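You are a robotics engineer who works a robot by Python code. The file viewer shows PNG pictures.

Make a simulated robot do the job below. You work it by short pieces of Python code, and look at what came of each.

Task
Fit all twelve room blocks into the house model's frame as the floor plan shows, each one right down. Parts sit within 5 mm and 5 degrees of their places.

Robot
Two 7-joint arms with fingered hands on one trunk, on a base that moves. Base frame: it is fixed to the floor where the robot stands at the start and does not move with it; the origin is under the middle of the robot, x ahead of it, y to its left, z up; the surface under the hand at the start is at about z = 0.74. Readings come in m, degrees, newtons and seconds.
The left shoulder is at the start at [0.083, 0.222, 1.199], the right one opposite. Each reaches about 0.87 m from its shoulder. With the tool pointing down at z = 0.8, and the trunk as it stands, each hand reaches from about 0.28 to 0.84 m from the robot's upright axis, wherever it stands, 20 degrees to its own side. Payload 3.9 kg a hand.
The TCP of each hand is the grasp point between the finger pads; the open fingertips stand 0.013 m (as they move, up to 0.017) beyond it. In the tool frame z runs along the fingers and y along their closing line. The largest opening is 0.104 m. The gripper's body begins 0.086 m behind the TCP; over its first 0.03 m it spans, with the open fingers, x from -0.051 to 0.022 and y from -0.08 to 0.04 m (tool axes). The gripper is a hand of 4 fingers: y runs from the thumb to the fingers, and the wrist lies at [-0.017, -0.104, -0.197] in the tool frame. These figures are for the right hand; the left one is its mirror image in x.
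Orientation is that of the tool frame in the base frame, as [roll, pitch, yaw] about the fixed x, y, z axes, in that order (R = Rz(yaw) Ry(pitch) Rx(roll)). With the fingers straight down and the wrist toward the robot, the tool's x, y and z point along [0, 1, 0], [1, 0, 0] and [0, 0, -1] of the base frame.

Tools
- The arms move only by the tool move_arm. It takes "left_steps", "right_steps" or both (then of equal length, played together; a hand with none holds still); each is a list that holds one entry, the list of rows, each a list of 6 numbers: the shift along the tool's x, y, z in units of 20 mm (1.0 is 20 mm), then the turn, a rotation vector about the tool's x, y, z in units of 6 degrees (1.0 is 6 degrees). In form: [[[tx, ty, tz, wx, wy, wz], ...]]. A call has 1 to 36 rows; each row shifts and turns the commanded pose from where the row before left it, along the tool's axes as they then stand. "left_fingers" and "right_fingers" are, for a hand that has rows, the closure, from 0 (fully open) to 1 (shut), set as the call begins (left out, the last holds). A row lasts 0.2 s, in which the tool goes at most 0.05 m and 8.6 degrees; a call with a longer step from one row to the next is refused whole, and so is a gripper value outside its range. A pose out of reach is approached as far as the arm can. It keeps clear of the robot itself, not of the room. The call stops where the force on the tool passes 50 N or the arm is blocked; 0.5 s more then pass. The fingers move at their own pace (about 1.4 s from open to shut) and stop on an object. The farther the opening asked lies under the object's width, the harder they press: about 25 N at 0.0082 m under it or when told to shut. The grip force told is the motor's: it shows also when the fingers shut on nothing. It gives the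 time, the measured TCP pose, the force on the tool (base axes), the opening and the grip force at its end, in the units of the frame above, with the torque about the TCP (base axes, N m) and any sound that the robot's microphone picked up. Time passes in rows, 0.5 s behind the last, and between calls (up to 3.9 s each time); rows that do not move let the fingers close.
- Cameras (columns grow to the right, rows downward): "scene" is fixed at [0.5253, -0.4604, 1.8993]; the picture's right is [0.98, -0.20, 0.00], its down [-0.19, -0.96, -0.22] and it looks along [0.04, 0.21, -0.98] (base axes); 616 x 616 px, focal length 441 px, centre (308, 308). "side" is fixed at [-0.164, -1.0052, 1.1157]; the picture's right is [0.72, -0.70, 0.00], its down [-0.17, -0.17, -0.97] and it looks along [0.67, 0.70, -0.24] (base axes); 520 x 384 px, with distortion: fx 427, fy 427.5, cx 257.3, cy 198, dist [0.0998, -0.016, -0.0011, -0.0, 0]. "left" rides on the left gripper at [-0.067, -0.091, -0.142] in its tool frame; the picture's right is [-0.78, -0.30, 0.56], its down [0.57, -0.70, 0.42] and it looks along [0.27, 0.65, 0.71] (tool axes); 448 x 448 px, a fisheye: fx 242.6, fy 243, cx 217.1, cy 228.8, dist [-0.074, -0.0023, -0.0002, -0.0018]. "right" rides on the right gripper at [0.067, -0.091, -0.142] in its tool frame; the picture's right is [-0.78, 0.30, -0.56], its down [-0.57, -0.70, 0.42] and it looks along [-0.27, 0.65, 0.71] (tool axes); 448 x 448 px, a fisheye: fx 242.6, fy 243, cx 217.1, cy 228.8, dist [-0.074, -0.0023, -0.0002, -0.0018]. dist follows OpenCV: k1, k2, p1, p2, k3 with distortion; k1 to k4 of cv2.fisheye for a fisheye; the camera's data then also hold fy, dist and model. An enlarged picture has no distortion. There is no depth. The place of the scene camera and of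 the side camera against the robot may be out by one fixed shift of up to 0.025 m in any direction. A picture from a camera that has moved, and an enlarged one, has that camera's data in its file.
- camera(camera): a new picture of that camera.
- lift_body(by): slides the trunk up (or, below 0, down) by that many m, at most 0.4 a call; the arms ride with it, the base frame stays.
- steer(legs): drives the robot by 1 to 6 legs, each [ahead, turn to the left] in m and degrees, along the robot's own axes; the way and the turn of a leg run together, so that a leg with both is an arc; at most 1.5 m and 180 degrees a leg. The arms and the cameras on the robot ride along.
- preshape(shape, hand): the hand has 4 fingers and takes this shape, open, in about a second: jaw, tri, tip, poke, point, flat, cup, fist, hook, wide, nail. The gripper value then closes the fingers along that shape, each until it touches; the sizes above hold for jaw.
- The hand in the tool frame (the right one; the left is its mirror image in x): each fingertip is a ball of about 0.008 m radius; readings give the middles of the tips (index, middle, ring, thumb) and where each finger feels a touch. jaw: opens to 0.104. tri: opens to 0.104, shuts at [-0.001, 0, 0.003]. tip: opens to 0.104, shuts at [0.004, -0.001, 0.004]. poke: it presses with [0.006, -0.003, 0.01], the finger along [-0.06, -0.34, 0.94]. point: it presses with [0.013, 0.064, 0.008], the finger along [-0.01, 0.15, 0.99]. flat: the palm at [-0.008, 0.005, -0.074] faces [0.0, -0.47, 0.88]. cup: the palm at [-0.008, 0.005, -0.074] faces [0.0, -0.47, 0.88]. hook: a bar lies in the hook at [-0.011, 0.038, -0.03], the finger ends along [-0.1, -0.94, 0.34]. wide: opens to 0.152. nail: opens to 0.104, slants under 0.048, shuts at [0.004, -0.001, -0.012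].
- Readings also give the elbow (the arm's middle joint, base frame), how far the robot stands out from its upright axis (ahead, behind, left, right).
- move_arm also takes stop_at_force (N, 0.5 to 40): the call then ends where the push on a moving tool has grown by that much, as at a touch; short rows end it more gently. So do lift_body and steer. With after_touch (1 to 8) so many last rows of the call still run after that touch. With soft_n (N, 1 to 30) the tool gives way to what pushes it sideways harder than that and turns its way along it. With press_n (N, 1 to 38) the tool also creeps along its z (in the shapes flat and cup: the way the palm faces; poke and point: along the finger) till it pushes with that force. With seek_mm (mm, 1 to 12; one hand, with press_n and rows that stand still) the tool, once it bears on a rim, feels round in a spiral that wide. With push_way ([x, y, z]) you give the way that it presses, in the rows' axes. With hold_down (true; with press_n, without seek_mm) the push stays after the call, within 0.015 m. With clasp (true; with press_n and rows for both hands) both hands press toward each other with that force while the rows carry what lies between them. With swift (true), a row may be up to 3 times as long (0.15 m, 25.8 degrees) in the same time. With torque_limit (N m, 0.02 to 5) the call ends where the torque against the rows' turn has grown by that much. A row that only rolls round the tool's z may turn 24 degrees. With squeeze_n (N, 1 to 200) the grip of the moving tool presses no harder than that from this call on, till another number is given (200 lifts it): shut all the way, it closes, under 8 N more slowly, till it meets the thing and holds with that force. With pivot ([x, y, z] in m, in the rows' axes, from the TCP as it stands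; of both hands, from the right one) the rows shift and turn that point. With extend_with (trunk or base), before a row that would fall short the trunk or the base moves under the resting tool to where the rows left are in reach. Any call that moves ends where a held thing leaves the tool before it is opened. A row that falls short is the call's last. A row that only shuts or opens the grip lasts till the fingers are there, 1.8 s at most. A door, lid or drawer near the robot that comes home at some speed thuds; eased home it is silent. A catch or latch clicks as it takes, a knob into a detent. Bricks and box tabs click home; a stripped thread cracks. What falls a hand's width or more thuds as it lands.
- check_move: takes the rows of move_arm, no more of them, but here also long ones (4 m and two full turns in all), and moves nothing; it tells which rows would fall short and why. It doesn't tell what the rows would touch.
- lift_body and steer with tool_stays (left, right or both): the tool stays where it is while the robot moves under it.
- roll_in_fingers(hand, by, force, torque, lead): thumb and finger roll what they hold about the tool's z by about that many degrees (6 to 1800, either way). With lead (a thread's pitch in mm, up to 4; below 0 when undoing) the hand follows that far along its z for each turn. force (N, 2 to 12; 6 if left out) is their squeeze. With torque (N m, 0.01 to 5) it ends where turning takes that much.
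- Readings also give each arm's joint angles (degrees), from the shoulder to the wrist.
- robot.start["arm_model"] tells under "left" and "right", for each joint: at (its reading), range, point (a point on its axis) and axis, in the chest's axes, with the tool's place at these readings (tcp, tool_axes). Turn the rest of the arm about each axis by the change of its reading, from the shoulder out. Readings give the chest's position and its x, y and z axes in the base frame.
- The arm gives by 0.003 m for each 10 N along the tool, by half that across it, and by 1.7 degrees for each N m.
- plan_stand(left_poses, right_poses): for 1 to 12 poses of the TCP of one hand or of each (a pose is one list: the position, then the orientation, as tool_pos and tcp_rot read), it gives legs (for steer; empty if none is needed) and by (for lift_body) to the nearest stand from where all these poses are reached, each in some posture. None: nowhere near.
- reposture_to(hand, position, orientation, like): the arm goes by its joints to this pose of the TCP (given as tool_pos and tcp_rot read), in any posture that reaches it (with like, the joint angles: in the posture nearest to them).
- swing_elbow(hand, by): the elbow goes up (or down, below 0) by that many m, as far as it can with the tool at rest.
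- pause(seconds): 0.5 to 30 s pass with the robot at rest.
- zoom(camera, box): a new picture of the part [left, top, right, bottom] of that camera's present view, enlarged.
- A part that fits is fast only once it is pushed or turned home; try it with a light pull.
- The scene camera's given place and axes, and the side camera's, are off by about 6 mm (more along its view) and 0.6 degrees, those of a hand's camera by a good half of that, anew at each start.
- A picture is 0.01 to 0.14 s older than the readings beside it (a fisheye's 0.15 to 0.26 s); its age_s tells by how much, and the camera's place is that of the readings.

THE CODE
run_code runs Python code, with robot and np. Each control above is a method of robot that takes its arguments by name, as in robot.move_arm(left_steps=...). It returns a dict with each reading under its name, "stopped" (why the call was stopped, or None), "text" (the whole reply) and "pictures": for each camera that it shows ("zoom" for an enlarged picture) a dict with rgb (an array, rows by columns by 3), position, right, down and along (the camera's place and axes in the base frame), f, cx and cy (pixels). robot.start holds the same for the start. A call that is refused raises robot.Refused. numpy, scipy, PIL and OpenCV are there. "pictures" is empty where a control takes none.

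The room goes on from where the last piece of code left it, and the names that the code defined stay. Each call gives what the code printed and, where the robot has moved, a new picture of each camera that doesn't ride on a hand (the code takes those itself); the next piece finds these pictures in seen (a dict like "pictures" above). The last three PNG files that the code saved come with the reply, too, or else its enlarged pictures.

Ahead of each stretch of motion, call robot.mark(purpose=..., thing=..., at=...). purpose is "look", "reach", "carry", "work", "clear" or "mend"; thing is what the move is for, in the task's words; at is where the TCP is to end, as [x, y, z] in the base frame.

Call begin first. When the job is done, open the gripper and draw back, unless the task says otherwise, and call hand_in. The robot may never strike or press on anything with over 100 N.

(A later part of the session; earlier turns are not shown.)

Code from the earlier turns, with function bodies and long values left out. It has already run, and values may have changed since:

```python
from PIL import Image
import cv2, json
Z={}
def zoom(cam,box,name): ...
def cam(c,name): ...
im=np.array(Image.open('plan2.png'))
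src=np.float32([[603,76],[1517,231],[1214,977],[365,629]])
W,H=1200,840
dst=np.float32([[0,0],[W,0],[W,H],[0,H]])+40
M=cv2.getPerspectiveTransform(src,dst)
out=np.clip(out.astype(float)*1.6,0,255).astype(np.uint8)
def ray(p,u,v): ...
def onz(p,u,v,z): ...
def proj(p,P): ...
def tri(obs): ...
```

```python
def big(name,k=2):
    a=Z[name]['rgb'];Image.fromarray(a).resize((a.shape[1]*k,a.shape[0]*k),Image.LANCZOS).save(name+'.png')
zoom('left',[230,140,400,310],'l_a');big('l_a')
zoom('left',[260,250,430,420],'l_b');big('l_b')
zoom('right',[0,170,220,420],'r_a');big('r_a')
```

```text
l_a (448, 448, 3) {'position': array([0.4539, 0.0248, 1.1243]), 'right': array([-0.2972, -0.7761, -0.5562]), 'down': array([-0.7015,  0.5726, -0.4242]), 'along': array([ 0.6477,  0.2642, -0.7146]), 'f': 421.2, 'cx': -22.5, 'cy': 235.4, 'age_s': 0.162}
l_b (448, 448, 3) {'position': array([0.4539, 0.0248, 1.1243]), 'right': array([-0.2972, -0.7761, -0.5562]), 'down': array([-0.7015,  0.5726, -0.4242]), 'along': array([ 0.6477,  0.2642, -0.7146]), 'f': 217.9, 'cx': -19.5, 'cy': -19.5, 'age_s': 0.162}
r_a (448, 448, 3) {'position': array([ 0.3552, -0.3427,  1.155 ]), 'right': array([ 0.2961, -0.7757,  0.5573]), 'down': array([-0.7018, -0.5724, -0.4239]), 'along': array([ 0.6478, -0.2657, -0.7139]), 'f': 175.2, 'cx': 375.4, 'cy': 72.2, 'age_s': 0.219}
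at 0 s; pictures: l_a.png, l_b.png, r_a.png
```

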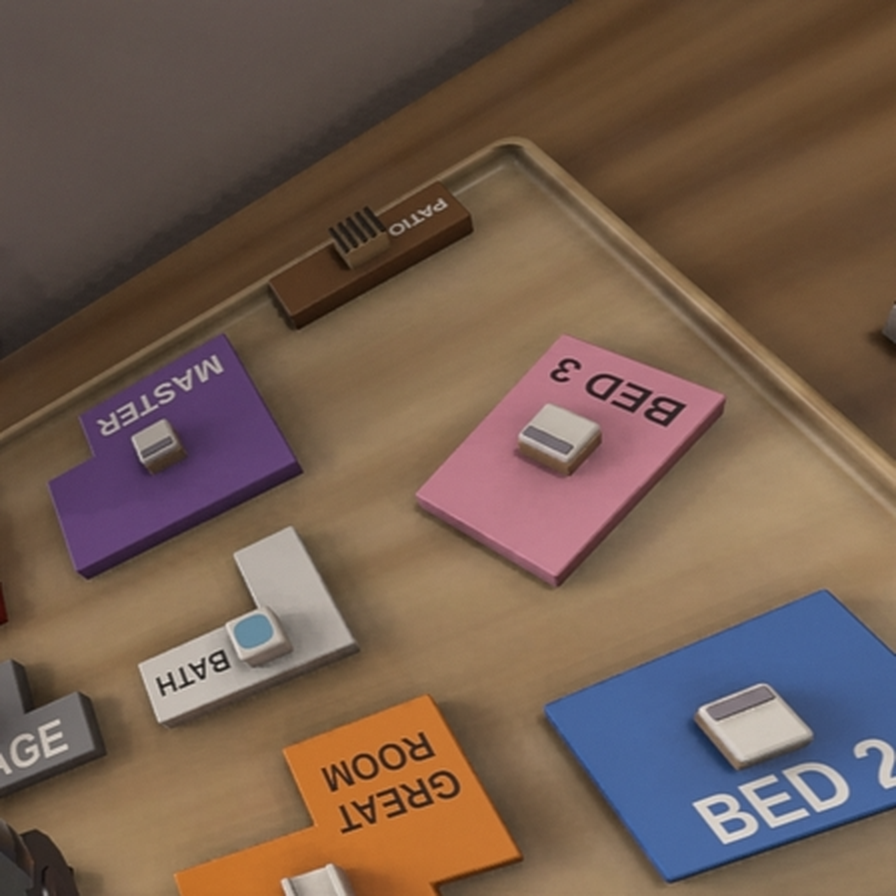

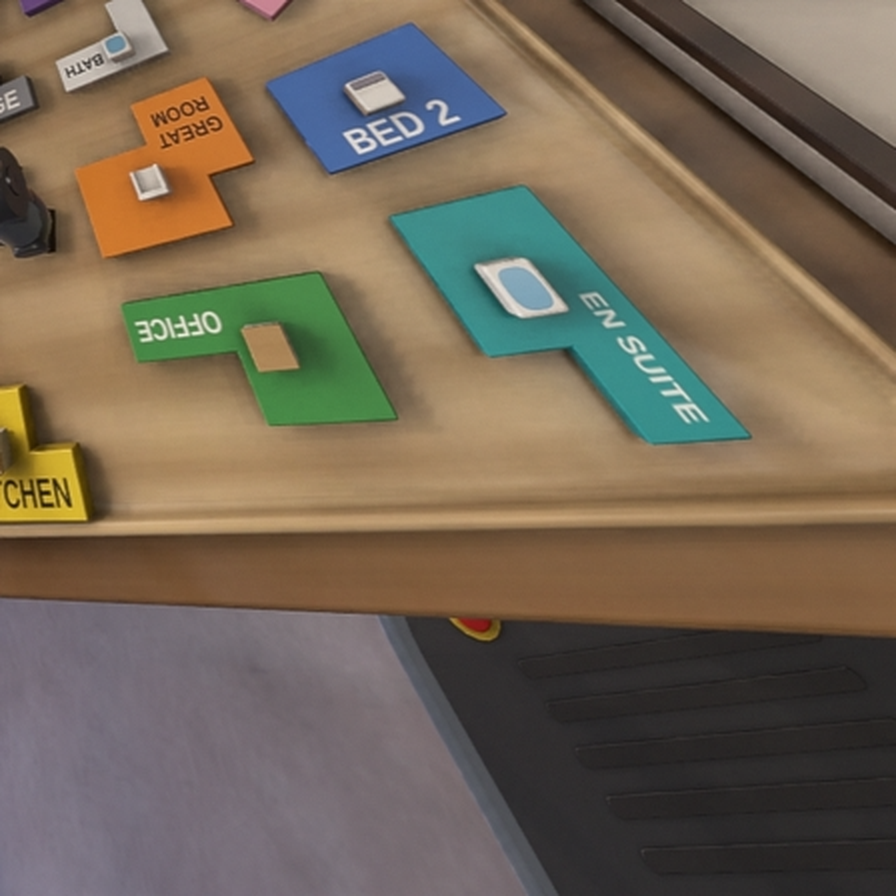

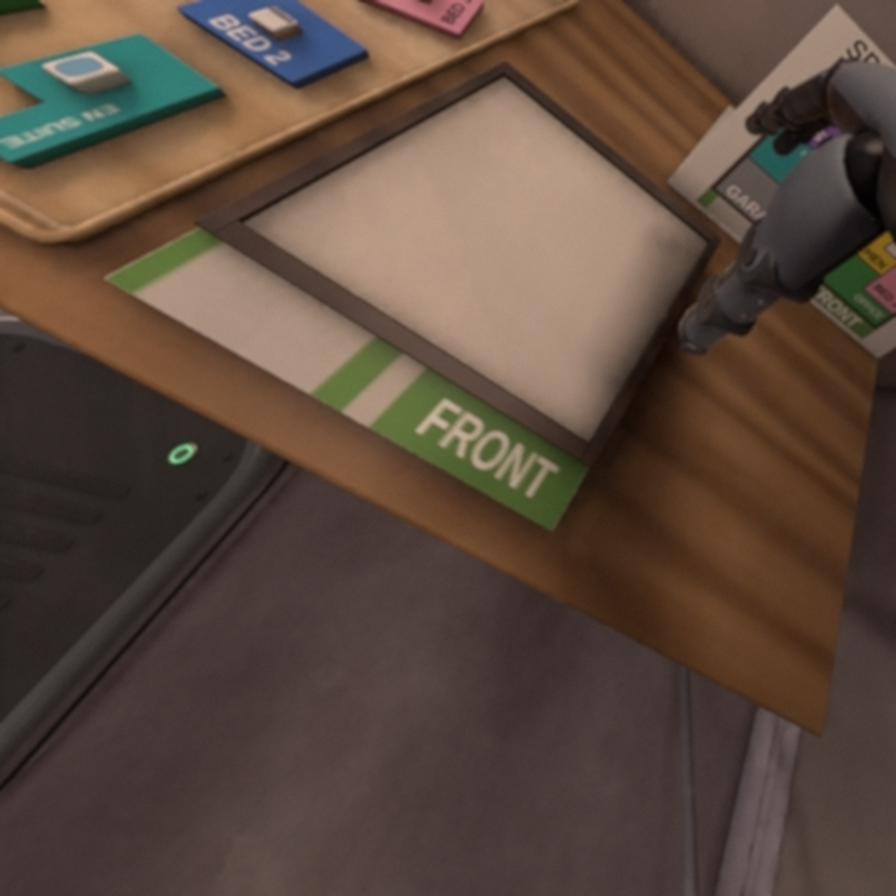

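```python
src=r'''
import numpy as np, cv2
from scipy.spatial.transform import Rotation as Rot
from scipy.optimize import least_squares
from scipy.ndimage import map_coordinates, gaussian_filter
from PIL import Image
POLY={'master':[(0,4),(3,4),(3,5),(4,5),(4,7),(0,7)],
'patio':[(4,6),(7,6),(7,7),(4,7)],
'bed2':[(7,5),(10,5),(10,7),(7,7)],
'great':[(3,3),(5,3),(5,4),(7,4),(7,6),(4,6),(4,5),(3,5)],
'bath':[(7,3),(8,3),(8,4),(10,4),(10,5),(7,5)],
'bed3':[(8,1),(10,1),(10,4),(8,4)],
'kitchen':[(5,2),(8,2),(8,3),(7,3),(7,4),(5,4)],
'ensuite':[(0,2),(2,2),(2,3),(3,3),(3,4),(0,4)],
'dining':[(3,1),(5,1),(5,3),(2,3),(2,2),(3,2)],
'garage':[(0,0),(4,0),(4,1),(3,1),(3,2),(0,2)],
'entry':[(4,0),(6,0),(6,2),(5,2),(5,1),(4,1)],
'office':[(6,0),(10,0),(10,1),(8,1),(8,2),(6,2)]}
def centroid(P):
    P=np.array(P,float);Q=np.roll(P,-1,0);c=P[:,0]*Q[:,1]-Q[:,0]*P[:,1]
    return ((P+Q)*c[:,None]).sum(0)/(3*c.sum())
CEN={k:centroid(v) for k,v in POLY.items()}
def inward(P):
    P=np.array(P,float);d=np.roll(P,-1,0)-P;d/=np.linalg.norm(d,axis=1)[:,None]
    n=np.stack([-d[:,1],d[:,0]],1)
    return n+np.roll(n,1,0)
INW={k:inward(v) for k,v in POLY.items()}
def R2(t): return np.array([[np.cos(t),-np.sin(t)],[np.sin(t),np.cos(t)]])
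def locpoly(k,c,g): return (np.array(POLY[k],float)-CEN[k])*c+INW[k]*g
def camR(p):
    R=np.stack([p['right'],p['down'],p['along']],1);U,_,V=np.linalg.svd(R);return U@V
def corr(p,d):
    # d: 3 shift, 3 rotvec, both in the camera's own axes
    R=camR(p);q=dict(p);q['position']=p['position']+R@d[:3]
    R=R@Rot.from_rotvec(d[3:6]).as_matrix();q['right'],q['down'],q['along']=R.T
    return q
'''
open('lib0.py','w').write(src);exec(src)
PICK={'s_a':{'office':[(241,586),(242,351),(180,352),(179,469),(113,471),(112,588)],
'great':[(495,569),(488,452),(425,455),(419,338),(296,345),(301,519),(366,515),(369,576)],
'entry':[(469,189),(351,161),(317,268),(376,283),(393,229),(453,243)],
'kitchen':[(46,76),(45,245),(107,243),None,(168,185),(169,73)]},
's_b':{'garage':[None,(109,297),(169,294),(167,237),(228,233),(217,68)],
'dining':[(403,116),(283,117),(283,226),(468,225),(467,171),(405,171)],
'bath':[(248,529),(245,472),(181,474),(173,357),(114,360),(122,535)],
'master':[(500,544),(485,370),(422,372),(417,315),(294,322),(310,554)]},
's_c':{'ensuite':[(279,350),(151,356),(152,418),(87,422),(87,482),(284,470)],
'bed2':[(334,319),(351,501),(480,488),(460,306)]},
's_d':{'bed3':[(210,548),(323,492),(231,331),(120,386)],'patio':[(557,489),(540,309),(478,311),(493,492)]}}
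h=lambda L:[None if a is None else (a[0]/2,a[1]/2) for a in L]
PICK['l_a']={'bed3':h([(725,394),(564,335),(417,495),(555,580)]),'master':h([(226,334),(79,414),(93,455),(49,482),(80,571),(298,462)]),
 'patio':h([(442,181),(270,280),(292,314),(472,216)]),'bath':h([(291,526),(234,551),(255,609),(139,663),(159,721),(359,646)])}
PICK['l_b']={'bed2':h([(329,172),(507,115),(413,23),(266,83)]),'ensuite':h([(390,215),(487,356),(570,347),(648,443),(752,436),(525,185)]),
 'office':h([(319,271),(121,303),(136,361),(237,350),(270,424),(398,419)]),'great':h([(206,77),(131,103),(146,145),(76,170),(103,256),(233,225),(211,176),(254,160)])}
PICK['d_a']={'ensuite':h([(565,402),(321,446),(371,480),(241,509),(292,544),(671,467)]),'office':h([(411,362),(246,245),(136,262),None,(91,342),(169,403)]),
 'great':h([(861,279),(753,228),(653,243),None,(343,228),(484,306),(596,288),(643,315)]),'bed2':h([(643,366),(834,461),None,None]),'garage':h([(547,56),(726,147),(819,130),(773,105),(866,90),None])}
PICK['d_b']={'bed3':h([(584,377),(713,313),None,(283,321)]),'master':h([(754,157),(583,90),None,None,(261,109),(483,207)]),'dining':h([None,(90,36),(173,77),(441,38),(395,20),None]),'patio':h([None,None,(784,191),(980,264)])}
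PICK['r_a']={'ensuite':h([(138,34),None,(41,101),None,(12,152),(221,88)]),'bed2':h([(179,6),(296,77),(367,50),None])}
FP={'frame':[(143,64),(153,566),(537,540),(506,43)]}
CAMOF={'s':'scene','d':'side','l':'left','r':'right'}
def camof(n): return {'frame':'scene','tray':'scene','plan2':'side','sidetray':'side'}.get(n) or CAMOF[n[0]]
names=list(POLY)
pose0={}
for n in ['s_a','s_b','s_c','s_d']:
    for k,L in PICK[n].items():
        idx=[i for i,a in enumerate(L) if a]
        W=np.array([onz(Z[n],*L[i],0.755)[:2] for i in idx]);Lp=locpoly(k,0.03,0.001)[idx]
        a=W-W.mean(0);b=Lp-Lp.mean(0)
        t=np.arctan2((b[:,0]*a[:,1]-b[:,1]*a[:,0]).sum(),(a*b).sum())
        pose0[k]=np.r_[W.mean(0)-R2(t)@Lp.mean(0),t]
cams=['scene','side','left','right']
def unpack(x):
    return dict(c={c:x[6*i:6*i+6] for i,c in enumerate(cams)},sh=x[24:27],zt=x[27],cell=x[28],g=x[29],P={k:x[30+3*i:33+3*i] for i,k in enumerate(names)})
def cc(n,S):
    c=camof(n);q=corr(Z[n],S['c'][c])
    if c in('scene','side'): q['position']=q['position']+S['sh']
    return q
def res(x):
    S=unpack(x);r=[]
    for n,D in PICK.items():
        q=cc(n,S)
        for k,L in D.items():
            P=S['P'][k];W=locpoly(k,S['cell'],S['g'])@R2(P[2]).T+P[:2]
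            for i,a in enumerate(L):
                if a: r+=list((proj(q,np.r_[W[i],S['zt']])-np.array(a)-0.0)/1.0)
    for c in cams:
        s=1 if c in('scene','side') else .55
        r+=list(S['c'][c][:3]/(0.004*s))+list(S['c'][c][3:]/(np.radians(.4)*s))
    r+=list(S['sh']/0.012)
    return np.array(r)
x0=np.r_[np.zeros(27),0.755,0.03,0.001,np.concatenate([pose0[k] for k in names])]
sol=least_squares(res,x0,loss='soft_l1',x_scale=0.001)
S=unpack(sol.x);np.set_printoptions(precision=4,suppress=True,linewidth=160)
print(np.std(sol.fun));print(S['c'],S['sh'],S['zt'],S['cell'],S['g'])
for k in names: print(k,S['P'][k][:2],np.degrees(S['P'][k][2]).round(1))
```

```text
0.7877219301132662
{'scene': array([-0.0019, -0.0016,  0.0015, -0.0032,  0.0067,  0.0024]), 'side': array([ 0.0034, -0.002 , -0.0011, -0.0012, -0.0049, -0.005 ]), 'left': array([ 0.0003, -0.0007,  0.0039,  0.0047, -0.0007, -0.    ]), 'right': array([-0.    ,  0.0007, -0.0031, -0.0006, -0.0019, -0.0003])} [ 0.001  -0.0011  0.0121] 0.7583993540224602 0.02974723472040401 0.00047227408150906074
master [0.7151 0.0507] 81.8
patio [ 0.7445 -0.0859] 81.7
bed2 [ 0.4978 -0.0521] -95.0
great [0.5132 0.0816] 82.0
bath [0.6091 0.0622] 81.5
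bed3 [ 0.6071 -0.077 ] 16.6
kitchen [0.4072 0.2676] -99.3
ensuite [ 0.4024 -0.0416] 172.0
dining [0.7309 0.187 ] 169.0
garage [0.6353 0.2098] -98.1
entry [0.5351 0.2042] 153.7
office [0.4191 0.086 ] 79.8
at 0 s; pictures: none, as the robot has not moved
```

```python
zoom('scene',[200,290,303,393],'s_f1')
zoom('scene',[230,290,333,393],'s_f2')
zoom('scene',[230,335,333,438],'s_f3')
zoom('scene',[195,335,298,438],'s_f4')
zoom('side',[145,225,232,289],'d_f1')
zoom('side',[190,265,277,329],'d_f2')
zoom('side',[255,235,342,299],'d_f3')
zoom('side',[85,190,172,254],'d_c')
Image.fromarray(np.hstack([Z['s_f1']['rgb'],Z['s_f3']['rgb']])).save('a.png')
Image.fromarray(np.vstack([np.hstack([Z['d_f1']['rgb'],Z['d_f2']['rgb']]),np.hstack([Z['d_f3']['rgb'],Z['d_c']['rgb']])])).resize((1560,1155),Image.LANCZOS).save('b.png')
zoom('right',[160,160,300,370],'r_h');big('r_h')
```

```text
s_f1 (616, 616, 3) {'position': array([ 0.5253, -0.4604,  1.8993]), 'right': array([ 0.9804, -0.1971,  0.    ]), 'down': array([-0.1925, -0.9571, -0.2164]), 'along': array([ 0.0427,  0.2122, -0.9763]), 'f': 2638.0, 'cx': 645.9, 'cy': 107.7, 'age_s': 0.051}
s_f2 (616, 616, 3) {'position': array([ 0.5253, -0.4604,  1.8993]), 'right': array([ 0.9804, -0.1971,  0.    ]), 'down': array([-0.1925, -0.9571, -0.2164]), 'along': array([ 0.0427,  0.2122, -0.9763]), 'f': 2638.0, 'cx': 466.5, 'cy': 107.7, 'age_s': 0.051}
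s_f3 (616, 616, 3) {'position': array([ 0.5253, -0.4604,  1.8993]), 'right': array([ 0.9804, -0.1971,  0.    ]), 'down': array([-0.1925, -0.9571, -0.2164]), 'along': array([ 0.0427,  0.2122, -0.9763]), 'f': 2638.0, 'cx': 466.5, 'cy': -161.5, 'age_s': 0.051}
s_f4 (616, 616, 3) {'position': array([ 0.5253, -0.4604,  1.8993]), 'right': array([ 0.9804, -0.1971,  0.    ]), 'down': array([-0.1925, -0.9571, -0.2164]), 'along': array([ 0.0427,  0.2122, -0.9763]), 'f': 2638.0, 'cx': 675.8, 'cy': -161.5, 'age_s': 0.051}
d_f1 (385, 520, 3) {'position': array([-0.164 , -1.0052,  1.1157]), 'right': array([ 0.7189, -0.6951,  0.    ]), 'down': array([-0.1677, -0.1734, -0.9705]), 'along': array([ 0.6746,  0.6977, -0.2412]), 'f': 2570.9, 'cx': 671.4, 'cy': -160.6, 'age_s': 0.044}
d_f2 (385, 520, 3) {'position': array([-0.164 , -1.0052,  1.1157]), 'right': array([ 0.7189, -0.6951,  0.    ]), 'down': array([-0.1677, -0.1734, -0.9705]), 'along': array([ 0.6746,  0.6977, -0.2412]), 'f': 2563.6, 'cx': 401.9, 'cy': -397.2, 'age_s': 0.044}
d_f3 (385, 520, 3) {'position': array([-0.164 , -1.0052,  1.1157]), 'right': array([ 0.7189, -0.6951,  0.    ]), 'down': array([-0.1677, -0.1734, -0.9705]), 'along': array([ 0.6746,  0.6977, -0.2412]), 'f': 2563.6, 'cx': 13.5, 'cy': -219.6, 'age_s': 0.044}
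d_c (385, 520, 3) {'position': array([-0.164 , -1.0052,  1.1157]), 'right': array([ 0.7189, -0.6951,  0.    ]), 'down': array([-0.1677, -0.1734, -0.9705]), 'along': array([ 0.6746,  0.6977, -0.2412]), 'f': 2584.5, 'cx': 1030.0, 'cy': 48.0, 'age_s': 0.044}
r_h (448, 448, 3) {'position': array([ 0.3552, -0.3427,  1.155 ]), 'right': array([ 0.2961, -0.7757,  0.5573]), 'down': array([-0.7018, -0.5724, -0.4239]), 'along': array([ 0.6478, -0.2657, -0.7139]), 'f': 432.8, 'cx': 192.8, 'cy': 133.5, 'age_s': 0.219}
at 0 s; pictures: a.png, b.png, r_h.png
```

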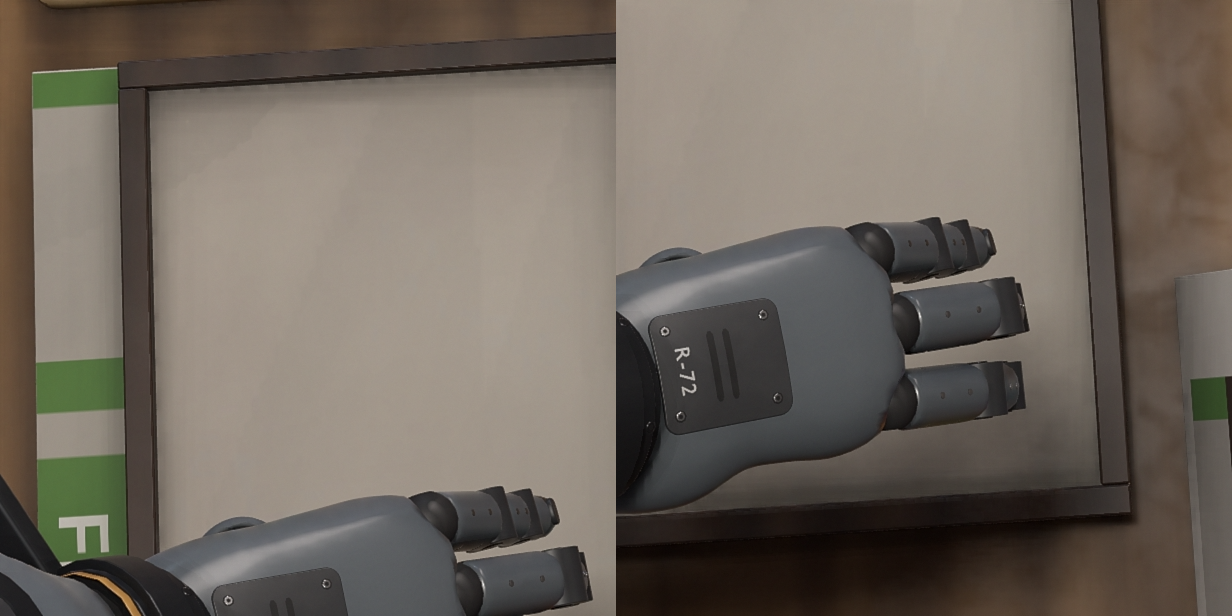

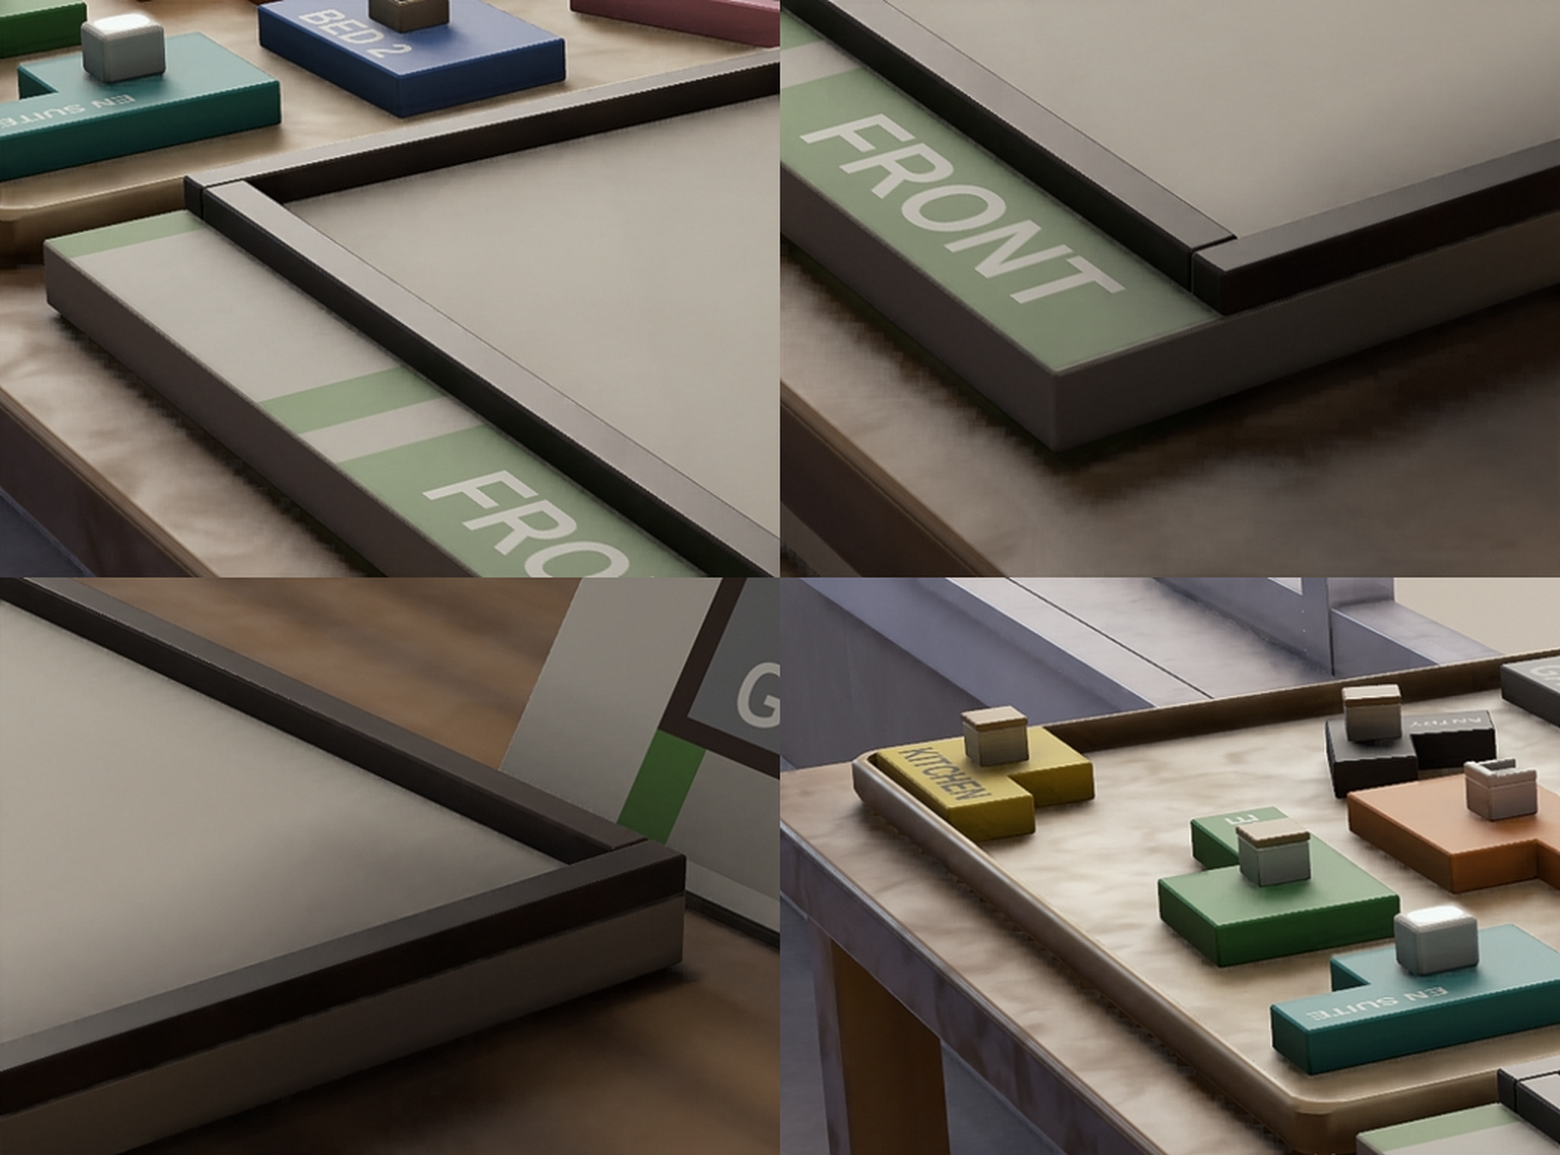

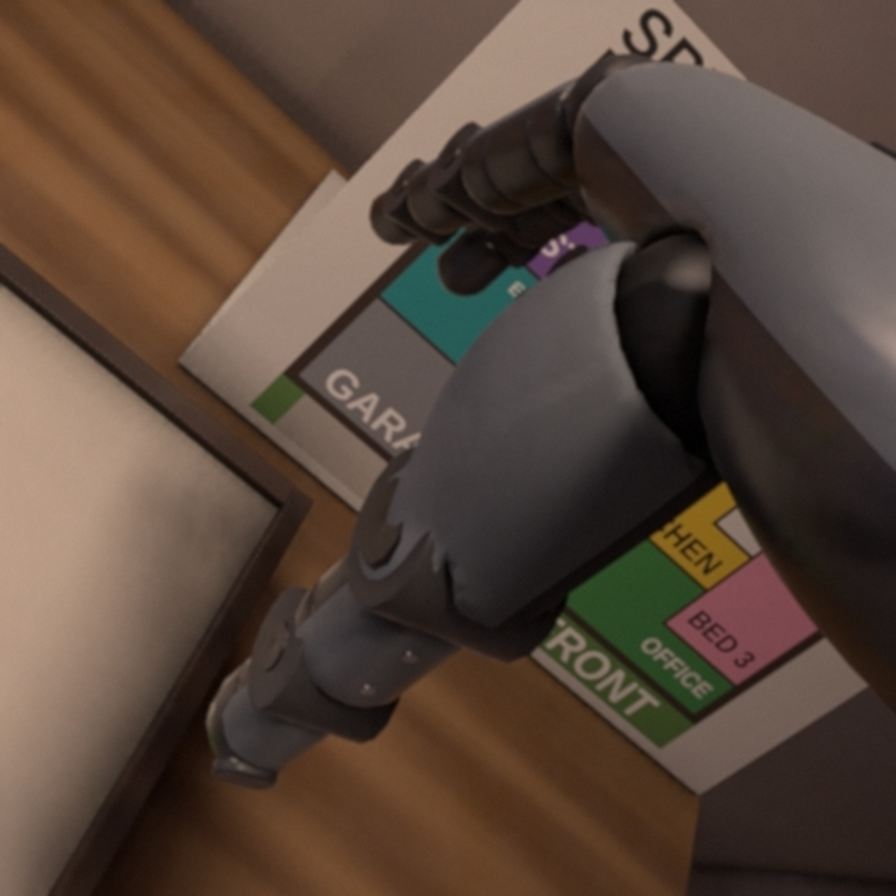

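```python
src=r'''
from matplotlib.path import Path as _P
'''
try:
    exec(src);print('mpl')
except Exception as e: print(e)
src=r'''
def inpoly(P,Q):
    x=Q[...,0];y=Q[...,1];ins=np.zeros(x.shape,bool)
    for i in range(len(P)):
        a=P[i];b=P[(i+1)%len(P)]
        if abs(a[1]-b[1])<1e-12: continue
        ins^=((a[1]>y)!=(b[1]>y))&(x<(b[0]-a[0])*(y-a[1])/(b[1]-a[1])+a[0])
    return ins
def rect(x0,y0,x1,y1): return np.array([(x0,y0),(x1,y0),(x1,y1),(x0,y1)],float)
def T2(x,y,z,t):
    T=np.eye(4);T[:2,:2]=R2(t);T[:3,3]=x,y,z;return T
def app(T,P): return P@T[:3,:3].T+T[:3,3]
def prism(P,z0,z1): return np.vstack([np.c_[P,np.full(len(P),z1)],np.c_[P,np.full(len(P),z0)]])
def ring(n,o=0): return [(o+i,o+(i+1)%n) for i in range(n)]
# local geometry; block origin: centroid on the top face
def geom(S,k):
    if k=='frame':
        W,D,t,hr,a=S['fr'];W/=2;D/=2
        V=np.vstack([prism(rect(-W,-D,W,D),0,hr),prism(rect(-W-t,-D-t,W+t,D+t),0,hr),np.c_[rect(-W-t,-D-t-a,W+t,-D-t),np.zeros(4)]])
        return V
    return prism(locpoly(k,S['blk'][0],S['blk'][1]),-S['blk'][2],0)
def edges(k):
    if k=='frame': return ring(4)+ring(4,4)+ring(4,8)+[(12,13),(16,17),(17,18),(19,16)]
    n=len(POLY[k]);return ring(n)+ring(n,n)+[(i,i+n) for i in range(n)]
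def solids(S,k):
    if k=='frame':
        W,D,t,hr,a=S['fr'];W/=2;D/=2
        return [(rect(-W-t,-D-t,-W,D+t),0,hr),(rect(W,-D-t,W+t,D+t),0,hr),(rect(-W,-D-t,W,-D),0,hr),(rect(-W,D,W,D+t),0,hr)]
    kx,ky=KN.get(k,(0,0));s=0.0115
    return [(locpoly(k,S['blk'][0],S['blk'][1]),-S['blk'][2],0),(rect(kx-s,ky-s,kx+s,ky+s),0,0.019)]
KN={}
def visible(X,C,S,Ts,caps=()):
    d=C-X;d/=np.linalg.norm(d,axis=1)[:,None]
    ts=np.r_[np.arange(0.0006,0.012,0.0008),np.arange(0.012,0.1,0.002)]
    Q=X[:,None]+ts[None,:,None]*d[:,None];vis=np.ones(len(X),bool)
    for k,T in Ts.items():
        if k!='frame' and np.linalg.norm(X-T[:3,3],axis=1).min()>0.2: continue
        L=(Q-T[:3,3])@T[:3,:3]
        for P,z0,z1 in solids(S,k):
            vis&=~((L[...,2]>z0)&(L[...,2]<z1)&inpoly(P,L[...,:2])).any(1)
    D=np.linalg.norm(C-X,axis=1)
    for c,r in caps:
        t=np.clip(((c-X)*d).sum(1),0,D);vis&=np.linalg.norm(X+t[:,None]*d-c,axis=1)>r
    return vis
_F={}
def fimg(n):
    if n not in _F or _F[n][0] is not Z[n]['rgb']:
        _F[n]=(Z[n]['rgb'],gaussian_filter(np.sqrt(Z[n]['rgb'].astype(float))*16,(0.6,0.6,0)))
    return _F[n][1]
def measure(n,q,S,Ts,objs,rng,caps=(),step=0.005,thr=4,efilter=None):
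    I=fimg(n);H,Wd=I.shape[:2];out=[]
    for k in objs:
        V=app(Ts[k],geom(S,k));rows=[]
        for (i,j) in edges(k):
            if efilter and not efilter(k,i,j): continue
            L=np.linalg.norm(V[j]-V[i]);m=max(1,int((L-0.004)/(step*(2 if k=='frame' else 1))))
            for t in (0.002+(np.arange(m)+.5)*(L-0.004)/m)/L: rows.append((i,j,t))
        rows=np.array(rows);i=rows[:,0].astype(int);j=rows[:,1].astype(int);t=rows[:,2]
        X=V[i]+(V[j]-V[i])*t[:,None];e=(V[j]-V[i]);e/=np.linalg.norm(e,axis=1)[:,None]
        front=(X-q['position'])@q['along']>0.02
        uv=proj(q,X);tg=proj(q,X+e*0.0015)-uv;ln=np.linalg.norm(tg,axis=1)+1e-9;nr=np.stack([-tg[:,1],tg[:,0]],1)/ln[:,None]
        ok=front&(uv[:,0]>rng+5)&(uv[:,0]<Wd-rng-5)&(uv[:,1]>rng+5)&(uv[:,1]<H-rng-5)&(ln>0.7)
        if not ok.any(): continue
        ok[ok]=visible(X[ok],q['position'],S,Ts,caps)
        if not ok.any(): continue
        i,j,t,uv,tg,nr=i[ok],j[ok],t[ok],uv[ok],tg[ok],nr[ok]
        s=np.arange(-rng-1,rng+1.01,0.25);a=np.linspace(-1,1,7)
        G=uv[:,None,None]+s[None,:,None,None]*nr[:,None,None]+a[None,None,:,None]*tg[:,None,None]-0.5
        pr=np.stack([map_coordinates(I[...,c],[G[...,1],G[...,0]],order=1).mean(2) for c in range(3)],-1)
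        g=np.linalg.norm(pr[:,8:]-pr[:,:-8],axis=2)/2;ss=s[4:-4]
        b=np.argmax(g*np.exp(-0.5*(ss/(rng*1.2))**2),1)
        for m in range(len(b)):
            bb=b[m]
            while 0<bb<len(ss)-1 and g[m,bb+1]>g[m,bb]: bb+=1
            while 0<bb<len(ss)-1 and g[m,bb-1]>g[m,bb]: bb-=1
            if bb<1 or bb>len(ss)-2 or g[m,bb]<thr: continue
            y0,y1,y2=g[m,bb-1:bb+2];o=ss[bb]+0.25*0.5*(y0-y2)/min(y0-2*y1+y2,-1e-9)
            out.append((k,i[m],j[m],t[m],nr[m,0],nr[m,1],nr[m]@uv[m]+o,min(1,g[m,bb]/15),uv[m,0]+o*nr[m,0],uv[m,1]+o*nr[m,1]))
    D={}
    for k in objs:
        A=np.array([o[1:] for o in out if o[0]==k])
        if len(A): D[k]=A
    return D
def eres(q,V,A):
    i=A[:,0].astype(int);j=A[:,1].astype(int);X=V[i]+(V[j]-V[i])*A[:,2:3]
    return ((proj(q,X)*A[:,3:5]).sum(1)-A[:,5])*A[:,6]
def overlay(n,q,S,Ts,objs,M=None,k=2,caps=()):
    a=Z[n]['rgb'];im=np.array(Image.fromarray(a).resize((a.shape[1]*k,a.shape[0]*k),Image.LANCZOS))
    for o in objs:
        V=app(Ts[o],geom(S,o));X=np.vstack([V[i]+(V[j]-V[i])*np.linspace(0,1,2+int(np.linalg.norm(V[j]-V[i])/0.002))[:,None] for i,j in edges(o)])
        X=X[(X-q['position'])@q['along']>0.02]
        if not len(X): continue
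        X=X[visible(X,q['position'],S,Ts,caps)]
        for u,v in proj(q,X)*k:
            if 0<=u<im.shape[1]-1 and 0<=v<im.shape[0]-1: cv2.circle(im,(int(u),int(v)),1,(0,255,255),-1)
    if M:
        for A in M.values():
            for u,v in A[:,7:9]*k: cv2.circle(im,(int(u),int(v)),1,(255,0,0),-1)
    return im
class Par:
    def __init__(s,S,keys):
        s.S=S;s.keys=keys;s.ix={};o=0
        for k in keys: n=len(S[k]);s.ix[k]=slice(o,o+n);o+=n
        s.x0=np.concatenate([S[k] for k in keys])
    def get(s,x):
        S=dict(s.S)
        for k in s.keys: S[k]=x[s.ix[k]].copy()
        return S
'''
open('lib1.py','w').write(src);exec(src)
S0=S
S={c:S0['c'][c].copy() for c in cams};S['sh']=S0['sh'].copy();S['zt']=np.array([S0['zt']]);S['blk']=np.array([0.0298,0.0005,0.014])
for k in names:S[k]=S0['P'][k].copy()
def cc(n,S):
    c=camof(n);q=corr(Z[n],S[c])
    if c in('scene','side'): q['position']=q['position']+S['sh']
    return q
# frame initial
obs=[[( 's_f1',119,62),('d_f1',184/1.5,176/1.5)],[('s_f3',1129-616,513),('d_f3',686/1.5,(856-577)/1.5)],[('frame',506,43),('d_b',734/2,386/2)],[('frame',83,69),('d_f1',44/1.5,241/1.5)],[('s_f1',149,95),('d_f1',283/1.5,202/1.5)],[('frame',153,582),('d_f2',(1224-780)/1.5,273/1.5)]]
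for o in obs: print(tri([(cc(n,S),u,v) for n,u,v in o]))
```

```text
No module named 'matplotlib'
(array([ 0.3564, -0.1494,  0.7691]), [array([-0.5, -0.3]), array([0.6, 0.1])])
(array([ 0.5424, -0.5039,  0.7691]), [array([-0.4, -0.4]), array([0.7, 0. ])])
(array([ 0.5889, -0.1832,  0.7696]), [array([-0.1, -0.1]), array([0.2, 0. ])])
(array([ 0.3164, -0.1432,  0.7595]), [array([0.5, 0.2]), array([-0.9, -0.2])])
(array([ 0.3698, -0.1685,  0.7645]), [array([8.2, 4.4]), array([-10.1,  -2.2])])
(array([ 0.3106, -0.471 ,  0.7695]), [array([-0.4, -0.2]), array([0.9, 0.1])])
at 0 s; pictures: none, as the robot has not moved
```

```python
cs=np.array([[0.3564,-0.1494],[0.3106,-0.471],[0.5424,-0.5039],[0.5889,-0.1832]])
e=(cs[1]-cs[0]+cs[2]-cs[3]);th=np.arctan2(e[1],e[0]);print(np.degrees(th),np.linalg.norm(e)/2,np.linalg.norm(cs[3]-cs[0]))
S['frame']=np.r_[cs.mean(0),0.7595,th];S['fr']=np.array([0.3007,0.2107,0.012,0.010,0.04])
def poses(S):
    Ts={k:T2(S[k][0],S[k][1],S['zt'][0],S[k][2]) for k in names};Ts['frame']=T2(*S['frame']);return Ts
def Tof(r,hand):
    T=np.eye(4);T[:3,3]=r[hand+'_tool_pos'];T[:3,:3]=Rot.from_euler('xyz',r[hand+'_tcp_rot'],degrees=True).as_matrix();return T
def handcaps(r,own=None):
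    caps=[]
    for hand in('left','right'):
        T=Tof(r,hand);m=np.array([-1 if hand=='left' else 1,1,1]);L=[]
        tips=np.array(r[hand+'_fingertips'])*m
        for i,tp in enumerate(tips):
            if i<3: b=np.array([[0.012,0.02,-0.095],[-0.012,0.022,-0.097],[-0.036,0.02,-0.095]][i]);mid=(tp+b)/2+np.array([0,0.015,0])
            else: b=np.array([0,-0.04,-0.095]);mid=(tp+b)/2+np.array([0,-0.008,0])
            for t in np.linspace(0,1,5): L+=[(tp+(mid-tp)*t,0.013+0.003*t),(mid+(b-mid)*t,0.016+(0.01*t if i==3 else 0))]
        w=np.array([-0.017,-0.104,-0.197]);p0=np.array([-0.014,-0.01,-0.11])
        if own!=hand:
            for t in np.linspace(0,1,5): L.append((p0+(w-p0)*t,0.05))
            for t in np.linspace(0,1,4): L.append((np.array([0.067,-0.091,-0.142])*(1-t)+w*t,0.028))
        else: L+=[(np.array([-0.012,-0.0,-0.11]),0.04),(np.array([-0.012,-0.04,-0.13]),0.04)]
        caps+=[(app(T,c*m),rr) for c,rr in L]
        if own!=hand:
            W=app(T,w*m);E=np.array(r[hand+'_elbow'])
            caps+=[(W+(E-W)*t,0.055) for t in np.linspace(0,1,9)]
    return caps
IM0=['s_a','s_b','s_c','s_d','s_f1','s_f2','s_f3','s_f4','d_a','d_b','d_c','d_f1','d_f2','d_f3','l_a','l_b','r_a','r_h']
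CAPS={n:handcaps(robot.start,camof(n)) for n in IM0}
def priors(S):
    r=[]
    for c in cams:
        s=1 if c in('scene','side') else .55
        r+=list(S[c][:3]/(0.004*s))+list(S[c][3:]/(np.radians(.4)*s))
    return np.r_[r,S['sh']/0.012]
import time
for rng in (4,3,2.5):
    t0=time.time()
    Ts=poses(S);M={n:measure(n,cc(n,S),S,Ts,names+['frame'],rng,CAPS[n]) for n in IM0}
    par=Par(S,cams+['sh','zt','blk','frame','fr']+names)
    def res(x):
        S=par.get(x);Ts=poses(S);V={k:app(Ts[k],geom(S,k)) for k in Ts};r=[]
        for n in IM0:
            q=cc(n,S)
            for k,A in M[n].items(): r.append(eres(q,V[k],A))
        r=np.concatenate(r);r=np.sign(r)*0.7*np.sqrt(np.log1p((r/0.7)**2))
        return np.r_[r,priors(S)]
    sol=least_squares(res,par.x0,x_scale=0.001,max_nfev=10);S=par.get(sol.x)
    print(len(sol.fun),np.std(sol.fun),time.time()-t0)
for k,v in S.items(): print(k,v*1000 if k in('blk','fr') else v)
Ts=poses(S)
Image.fromarray(np.hstack([overlay(n,cc(n,S),S,Ts,names+['frame'],M[n],caps=CAPS[n]) for n in['s_a','s_f3']])).save('a.png')
Image.fromarray(np.vstack([overlay(n,cc(n,S),S,Ts,names+['frame'],M[n],caps=CAPS[n]) for n in['d_a','d_f2']])).save('b.png')
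Image.fromarray(np.hstack([overlay(n,cc(n,S),S,Ts,names+['frame'],M[n],caps=CAPS[n]) for n in['l_a','r_a']])).save('c.png')
```

```text
-98.17755329835714 0.3244489867452201 0.23494401460773584
5251 0.4721790280936491 9.940565347671509
5116 0.41830387830855437 7.222204208374023
5132 0.40081639000058256 6.768570423126221
scene [-0.0036 -0.0029  0.0031 -0.0041  0.0057 -0.0014]
side [ 0.0052 -0.0033 -0.0015 -0.0013 -0.0084 -0.0062]
left [ 0.0016 -0.0002  0.0052  0.0061 -0.0046 -0.0003]
right [ 0.0015  0.0004 -0.005   0.0009  0.0016  0.0036]
sh [0.0058 0.0003 0.0104]
zt [0.7584]
blk [29.9005  0.7237 13.5157]
master [0.716  0.0522 1.4348]
patio [ 0.7461 -0.0841  1.4349]
bed2 [ 0.4993 -0.0509 -1.6547]
great [0.5142 0.0822 1.4344]
bath [0.6099 0.0631 1.4338]
bed3 [ 0.6084 -0.076   0.294 ]
kitchen [ 0.407   0.2676 -1.7186]
ensuite [ 0.4041 -0.0409  3.0069]
dining [0.7313 0.1883 2.9551]
garage [ 0.6358  0.2106 -1.7063]
entry [0.5354 0.2051 2.6803]
office [0.4203 0.0865 1.3974]
frame [ 0.4523 -0.3252  0.7597 -1.7069]
fr [300.8887 210.8952  11.5961   9.7579  40.5563]
at 0 s; pictures: b.png, c.png
```

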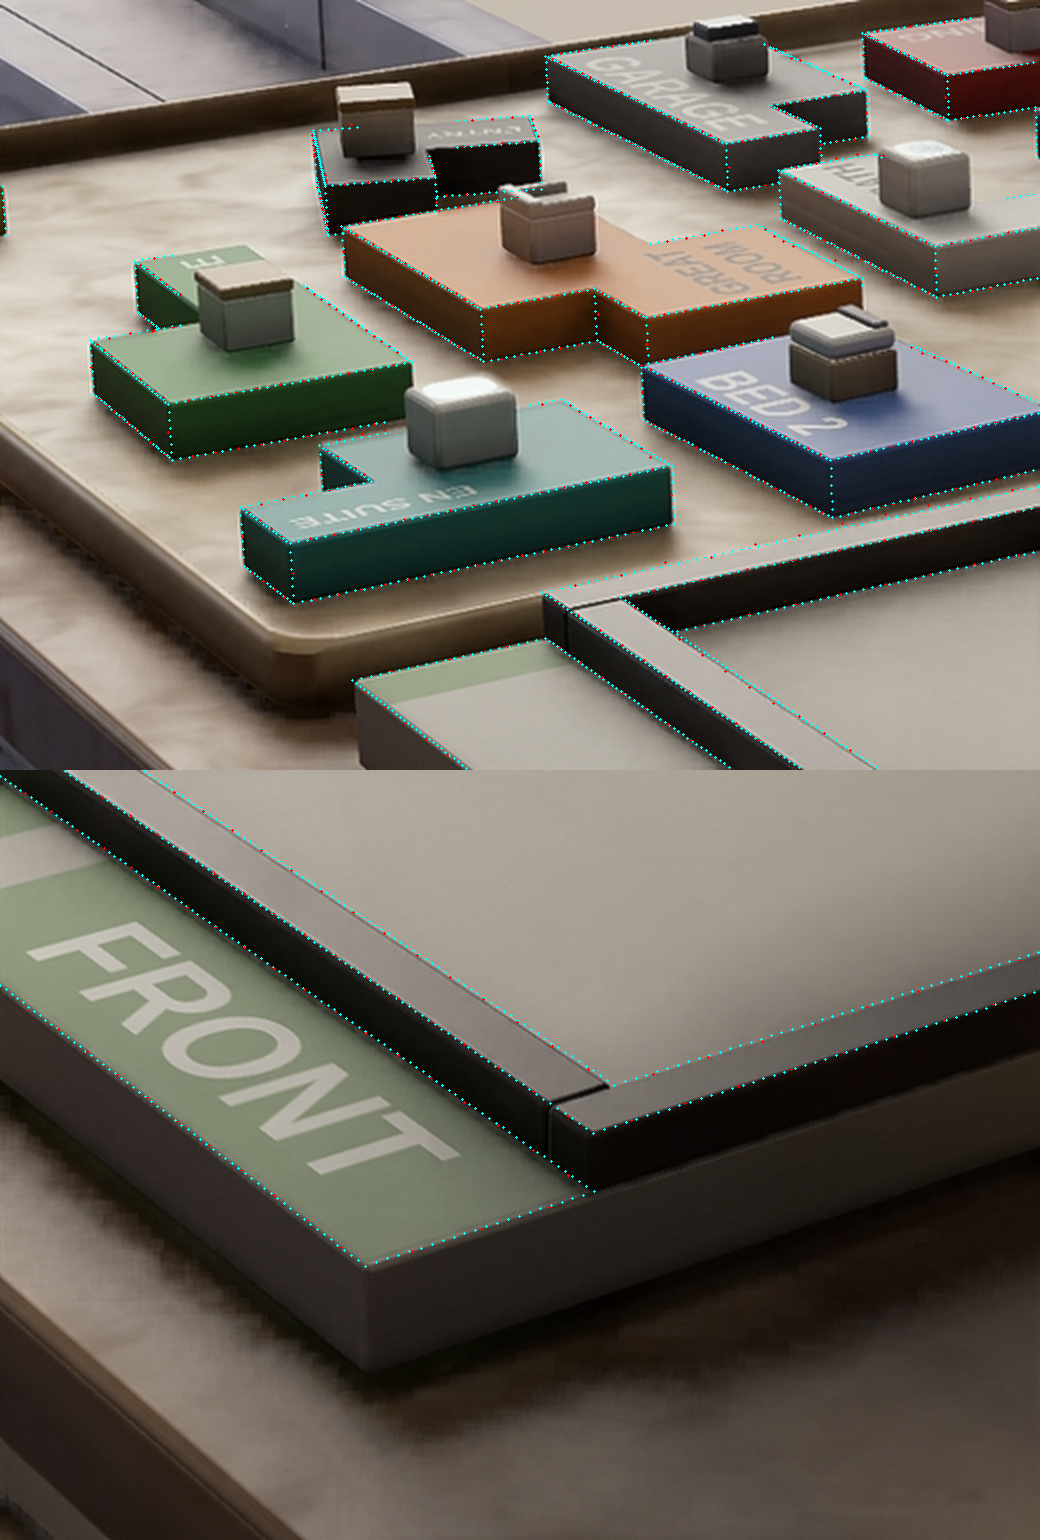

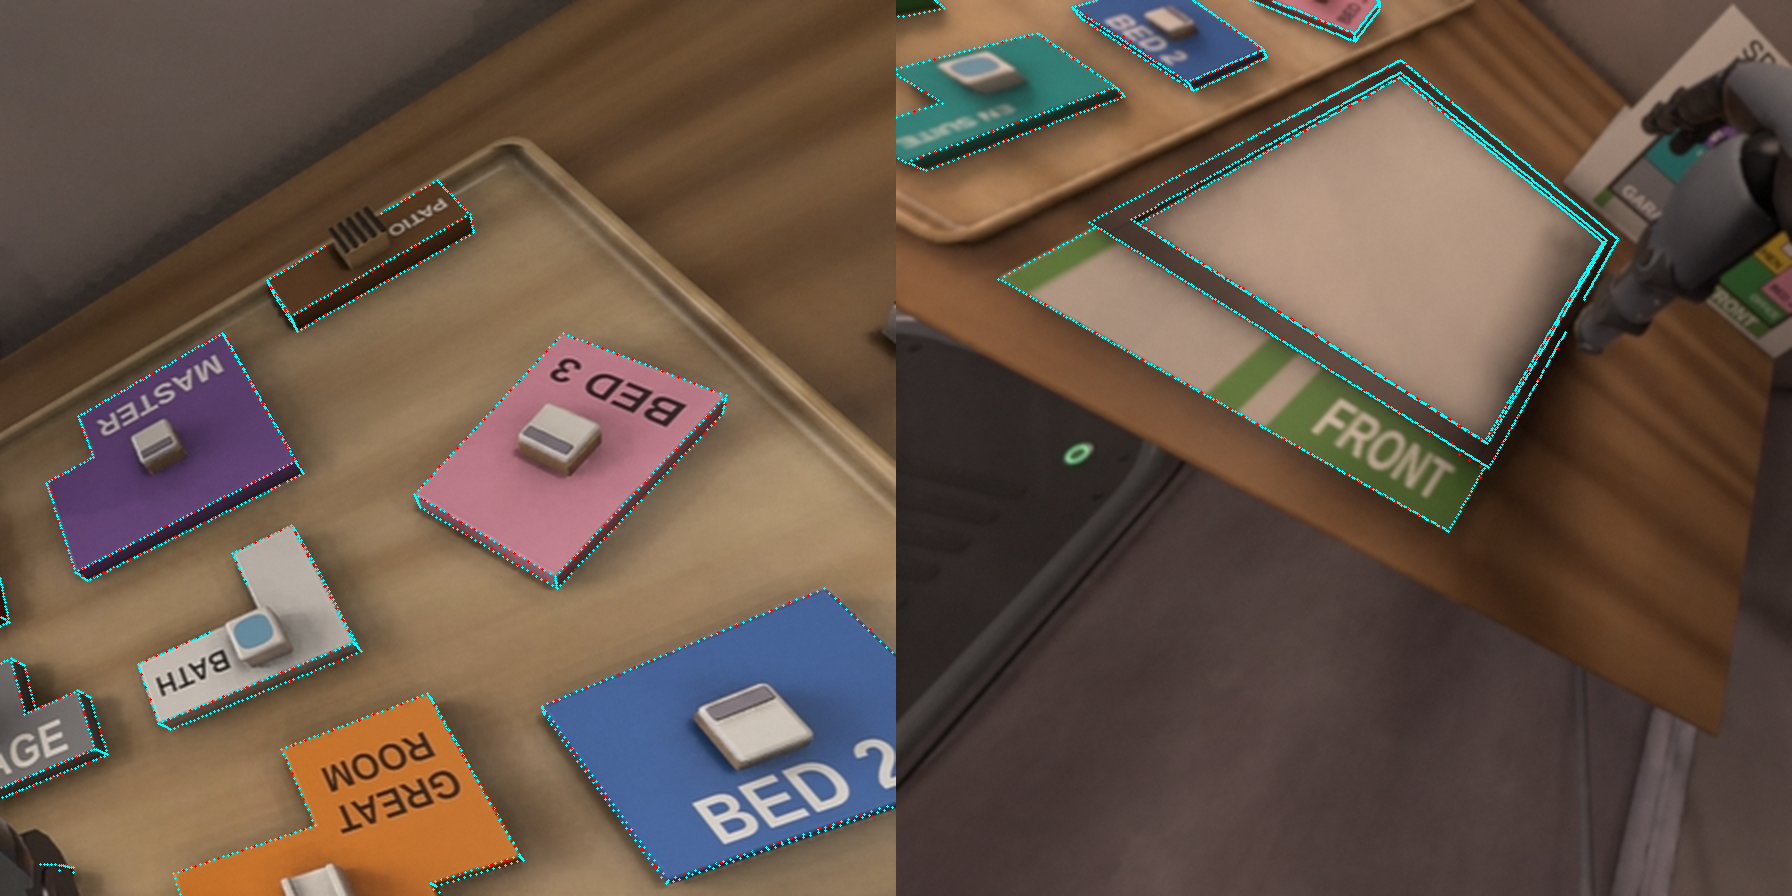

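```python
def rectify(n,q,T,z,half,res):
    g=np.arange(-half,half,res)+res/2;U,V=np.meshgrid(g,-g)
    X=app(T,np.stack([U,V,np.full_like(U,z)],-1).reshape(-1,3));uv=proj(q,X).reshape(len(g),len(g),2).astype(np.float32)-0.5
    return cv2.remap(Z[n]['rgb'],uv[...,0],uv[...,1],cv2.INTER_CUBIC)
where={'master':'s_b','patio':'s_d','bed2':'s_c','great':'s_a','bath':'s_b','bed3':'s_d','kitchen':'s_a','ensuite':'s_c','dining':'s_b','garage':'s_b','entry':'s_a','office':'s_a'}
def grid(im,half,res):
    im=im.copy()
    for t in np.arange(-0.02,0.021,0.01):
        c=int(round((t+half)/res));col=(255,0,0) if abs(t)<1e-6 else (0,255,255)
        im[c,::4]=col;im[::4,c]=col
    return im
tiles=[grid(rectify(where[k],cc(where[k],S),Ts[k],0.016,0.025,0.000125),0.025,0.000125) for k in names]
Image.fromarray(np.vstack([np.hstack(tiles[i:i+4]) for i in(0,4,8)])).save('a.png')
# heights from the side view: knob vertical edges
for n,k,top,bot in [('d_a','office',(224,288),(226,350)),('d_a','ensuite',(441,408),(441,468)),('d_a','great',(530,209),(531,264)),('d_b','patio',(918,170),(918,228)),('d_b','master',(483,100),(483,152))]:
    q=cc(n,S);B=onz(q,bot[0]/2,bot[1]/2,S['zt'][0]);zs=np.arange(0,0.03,0.0001)
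    v=proj(q,B+np.c_[0*zs,0*zs,zs])[:,1];print(k,app(np.linalg.inv(Ts[k]),B),zs[np.argmin(abs(v-top[1]/2))])
```

```text
office [-0.0158  0.0095  0.    ] 0.0154
ensuite [ 0.0041 -0.0021  0.    ] 0.014
great [0.0014 0.0149 0.    ] 0.014400000000000001
patio [-0.0064  0.0066  0.    ] 0.015700000000000002
master [-0.0086  0.0119  0.    ] 0.0148
at 0 s; pictures: a.png
```

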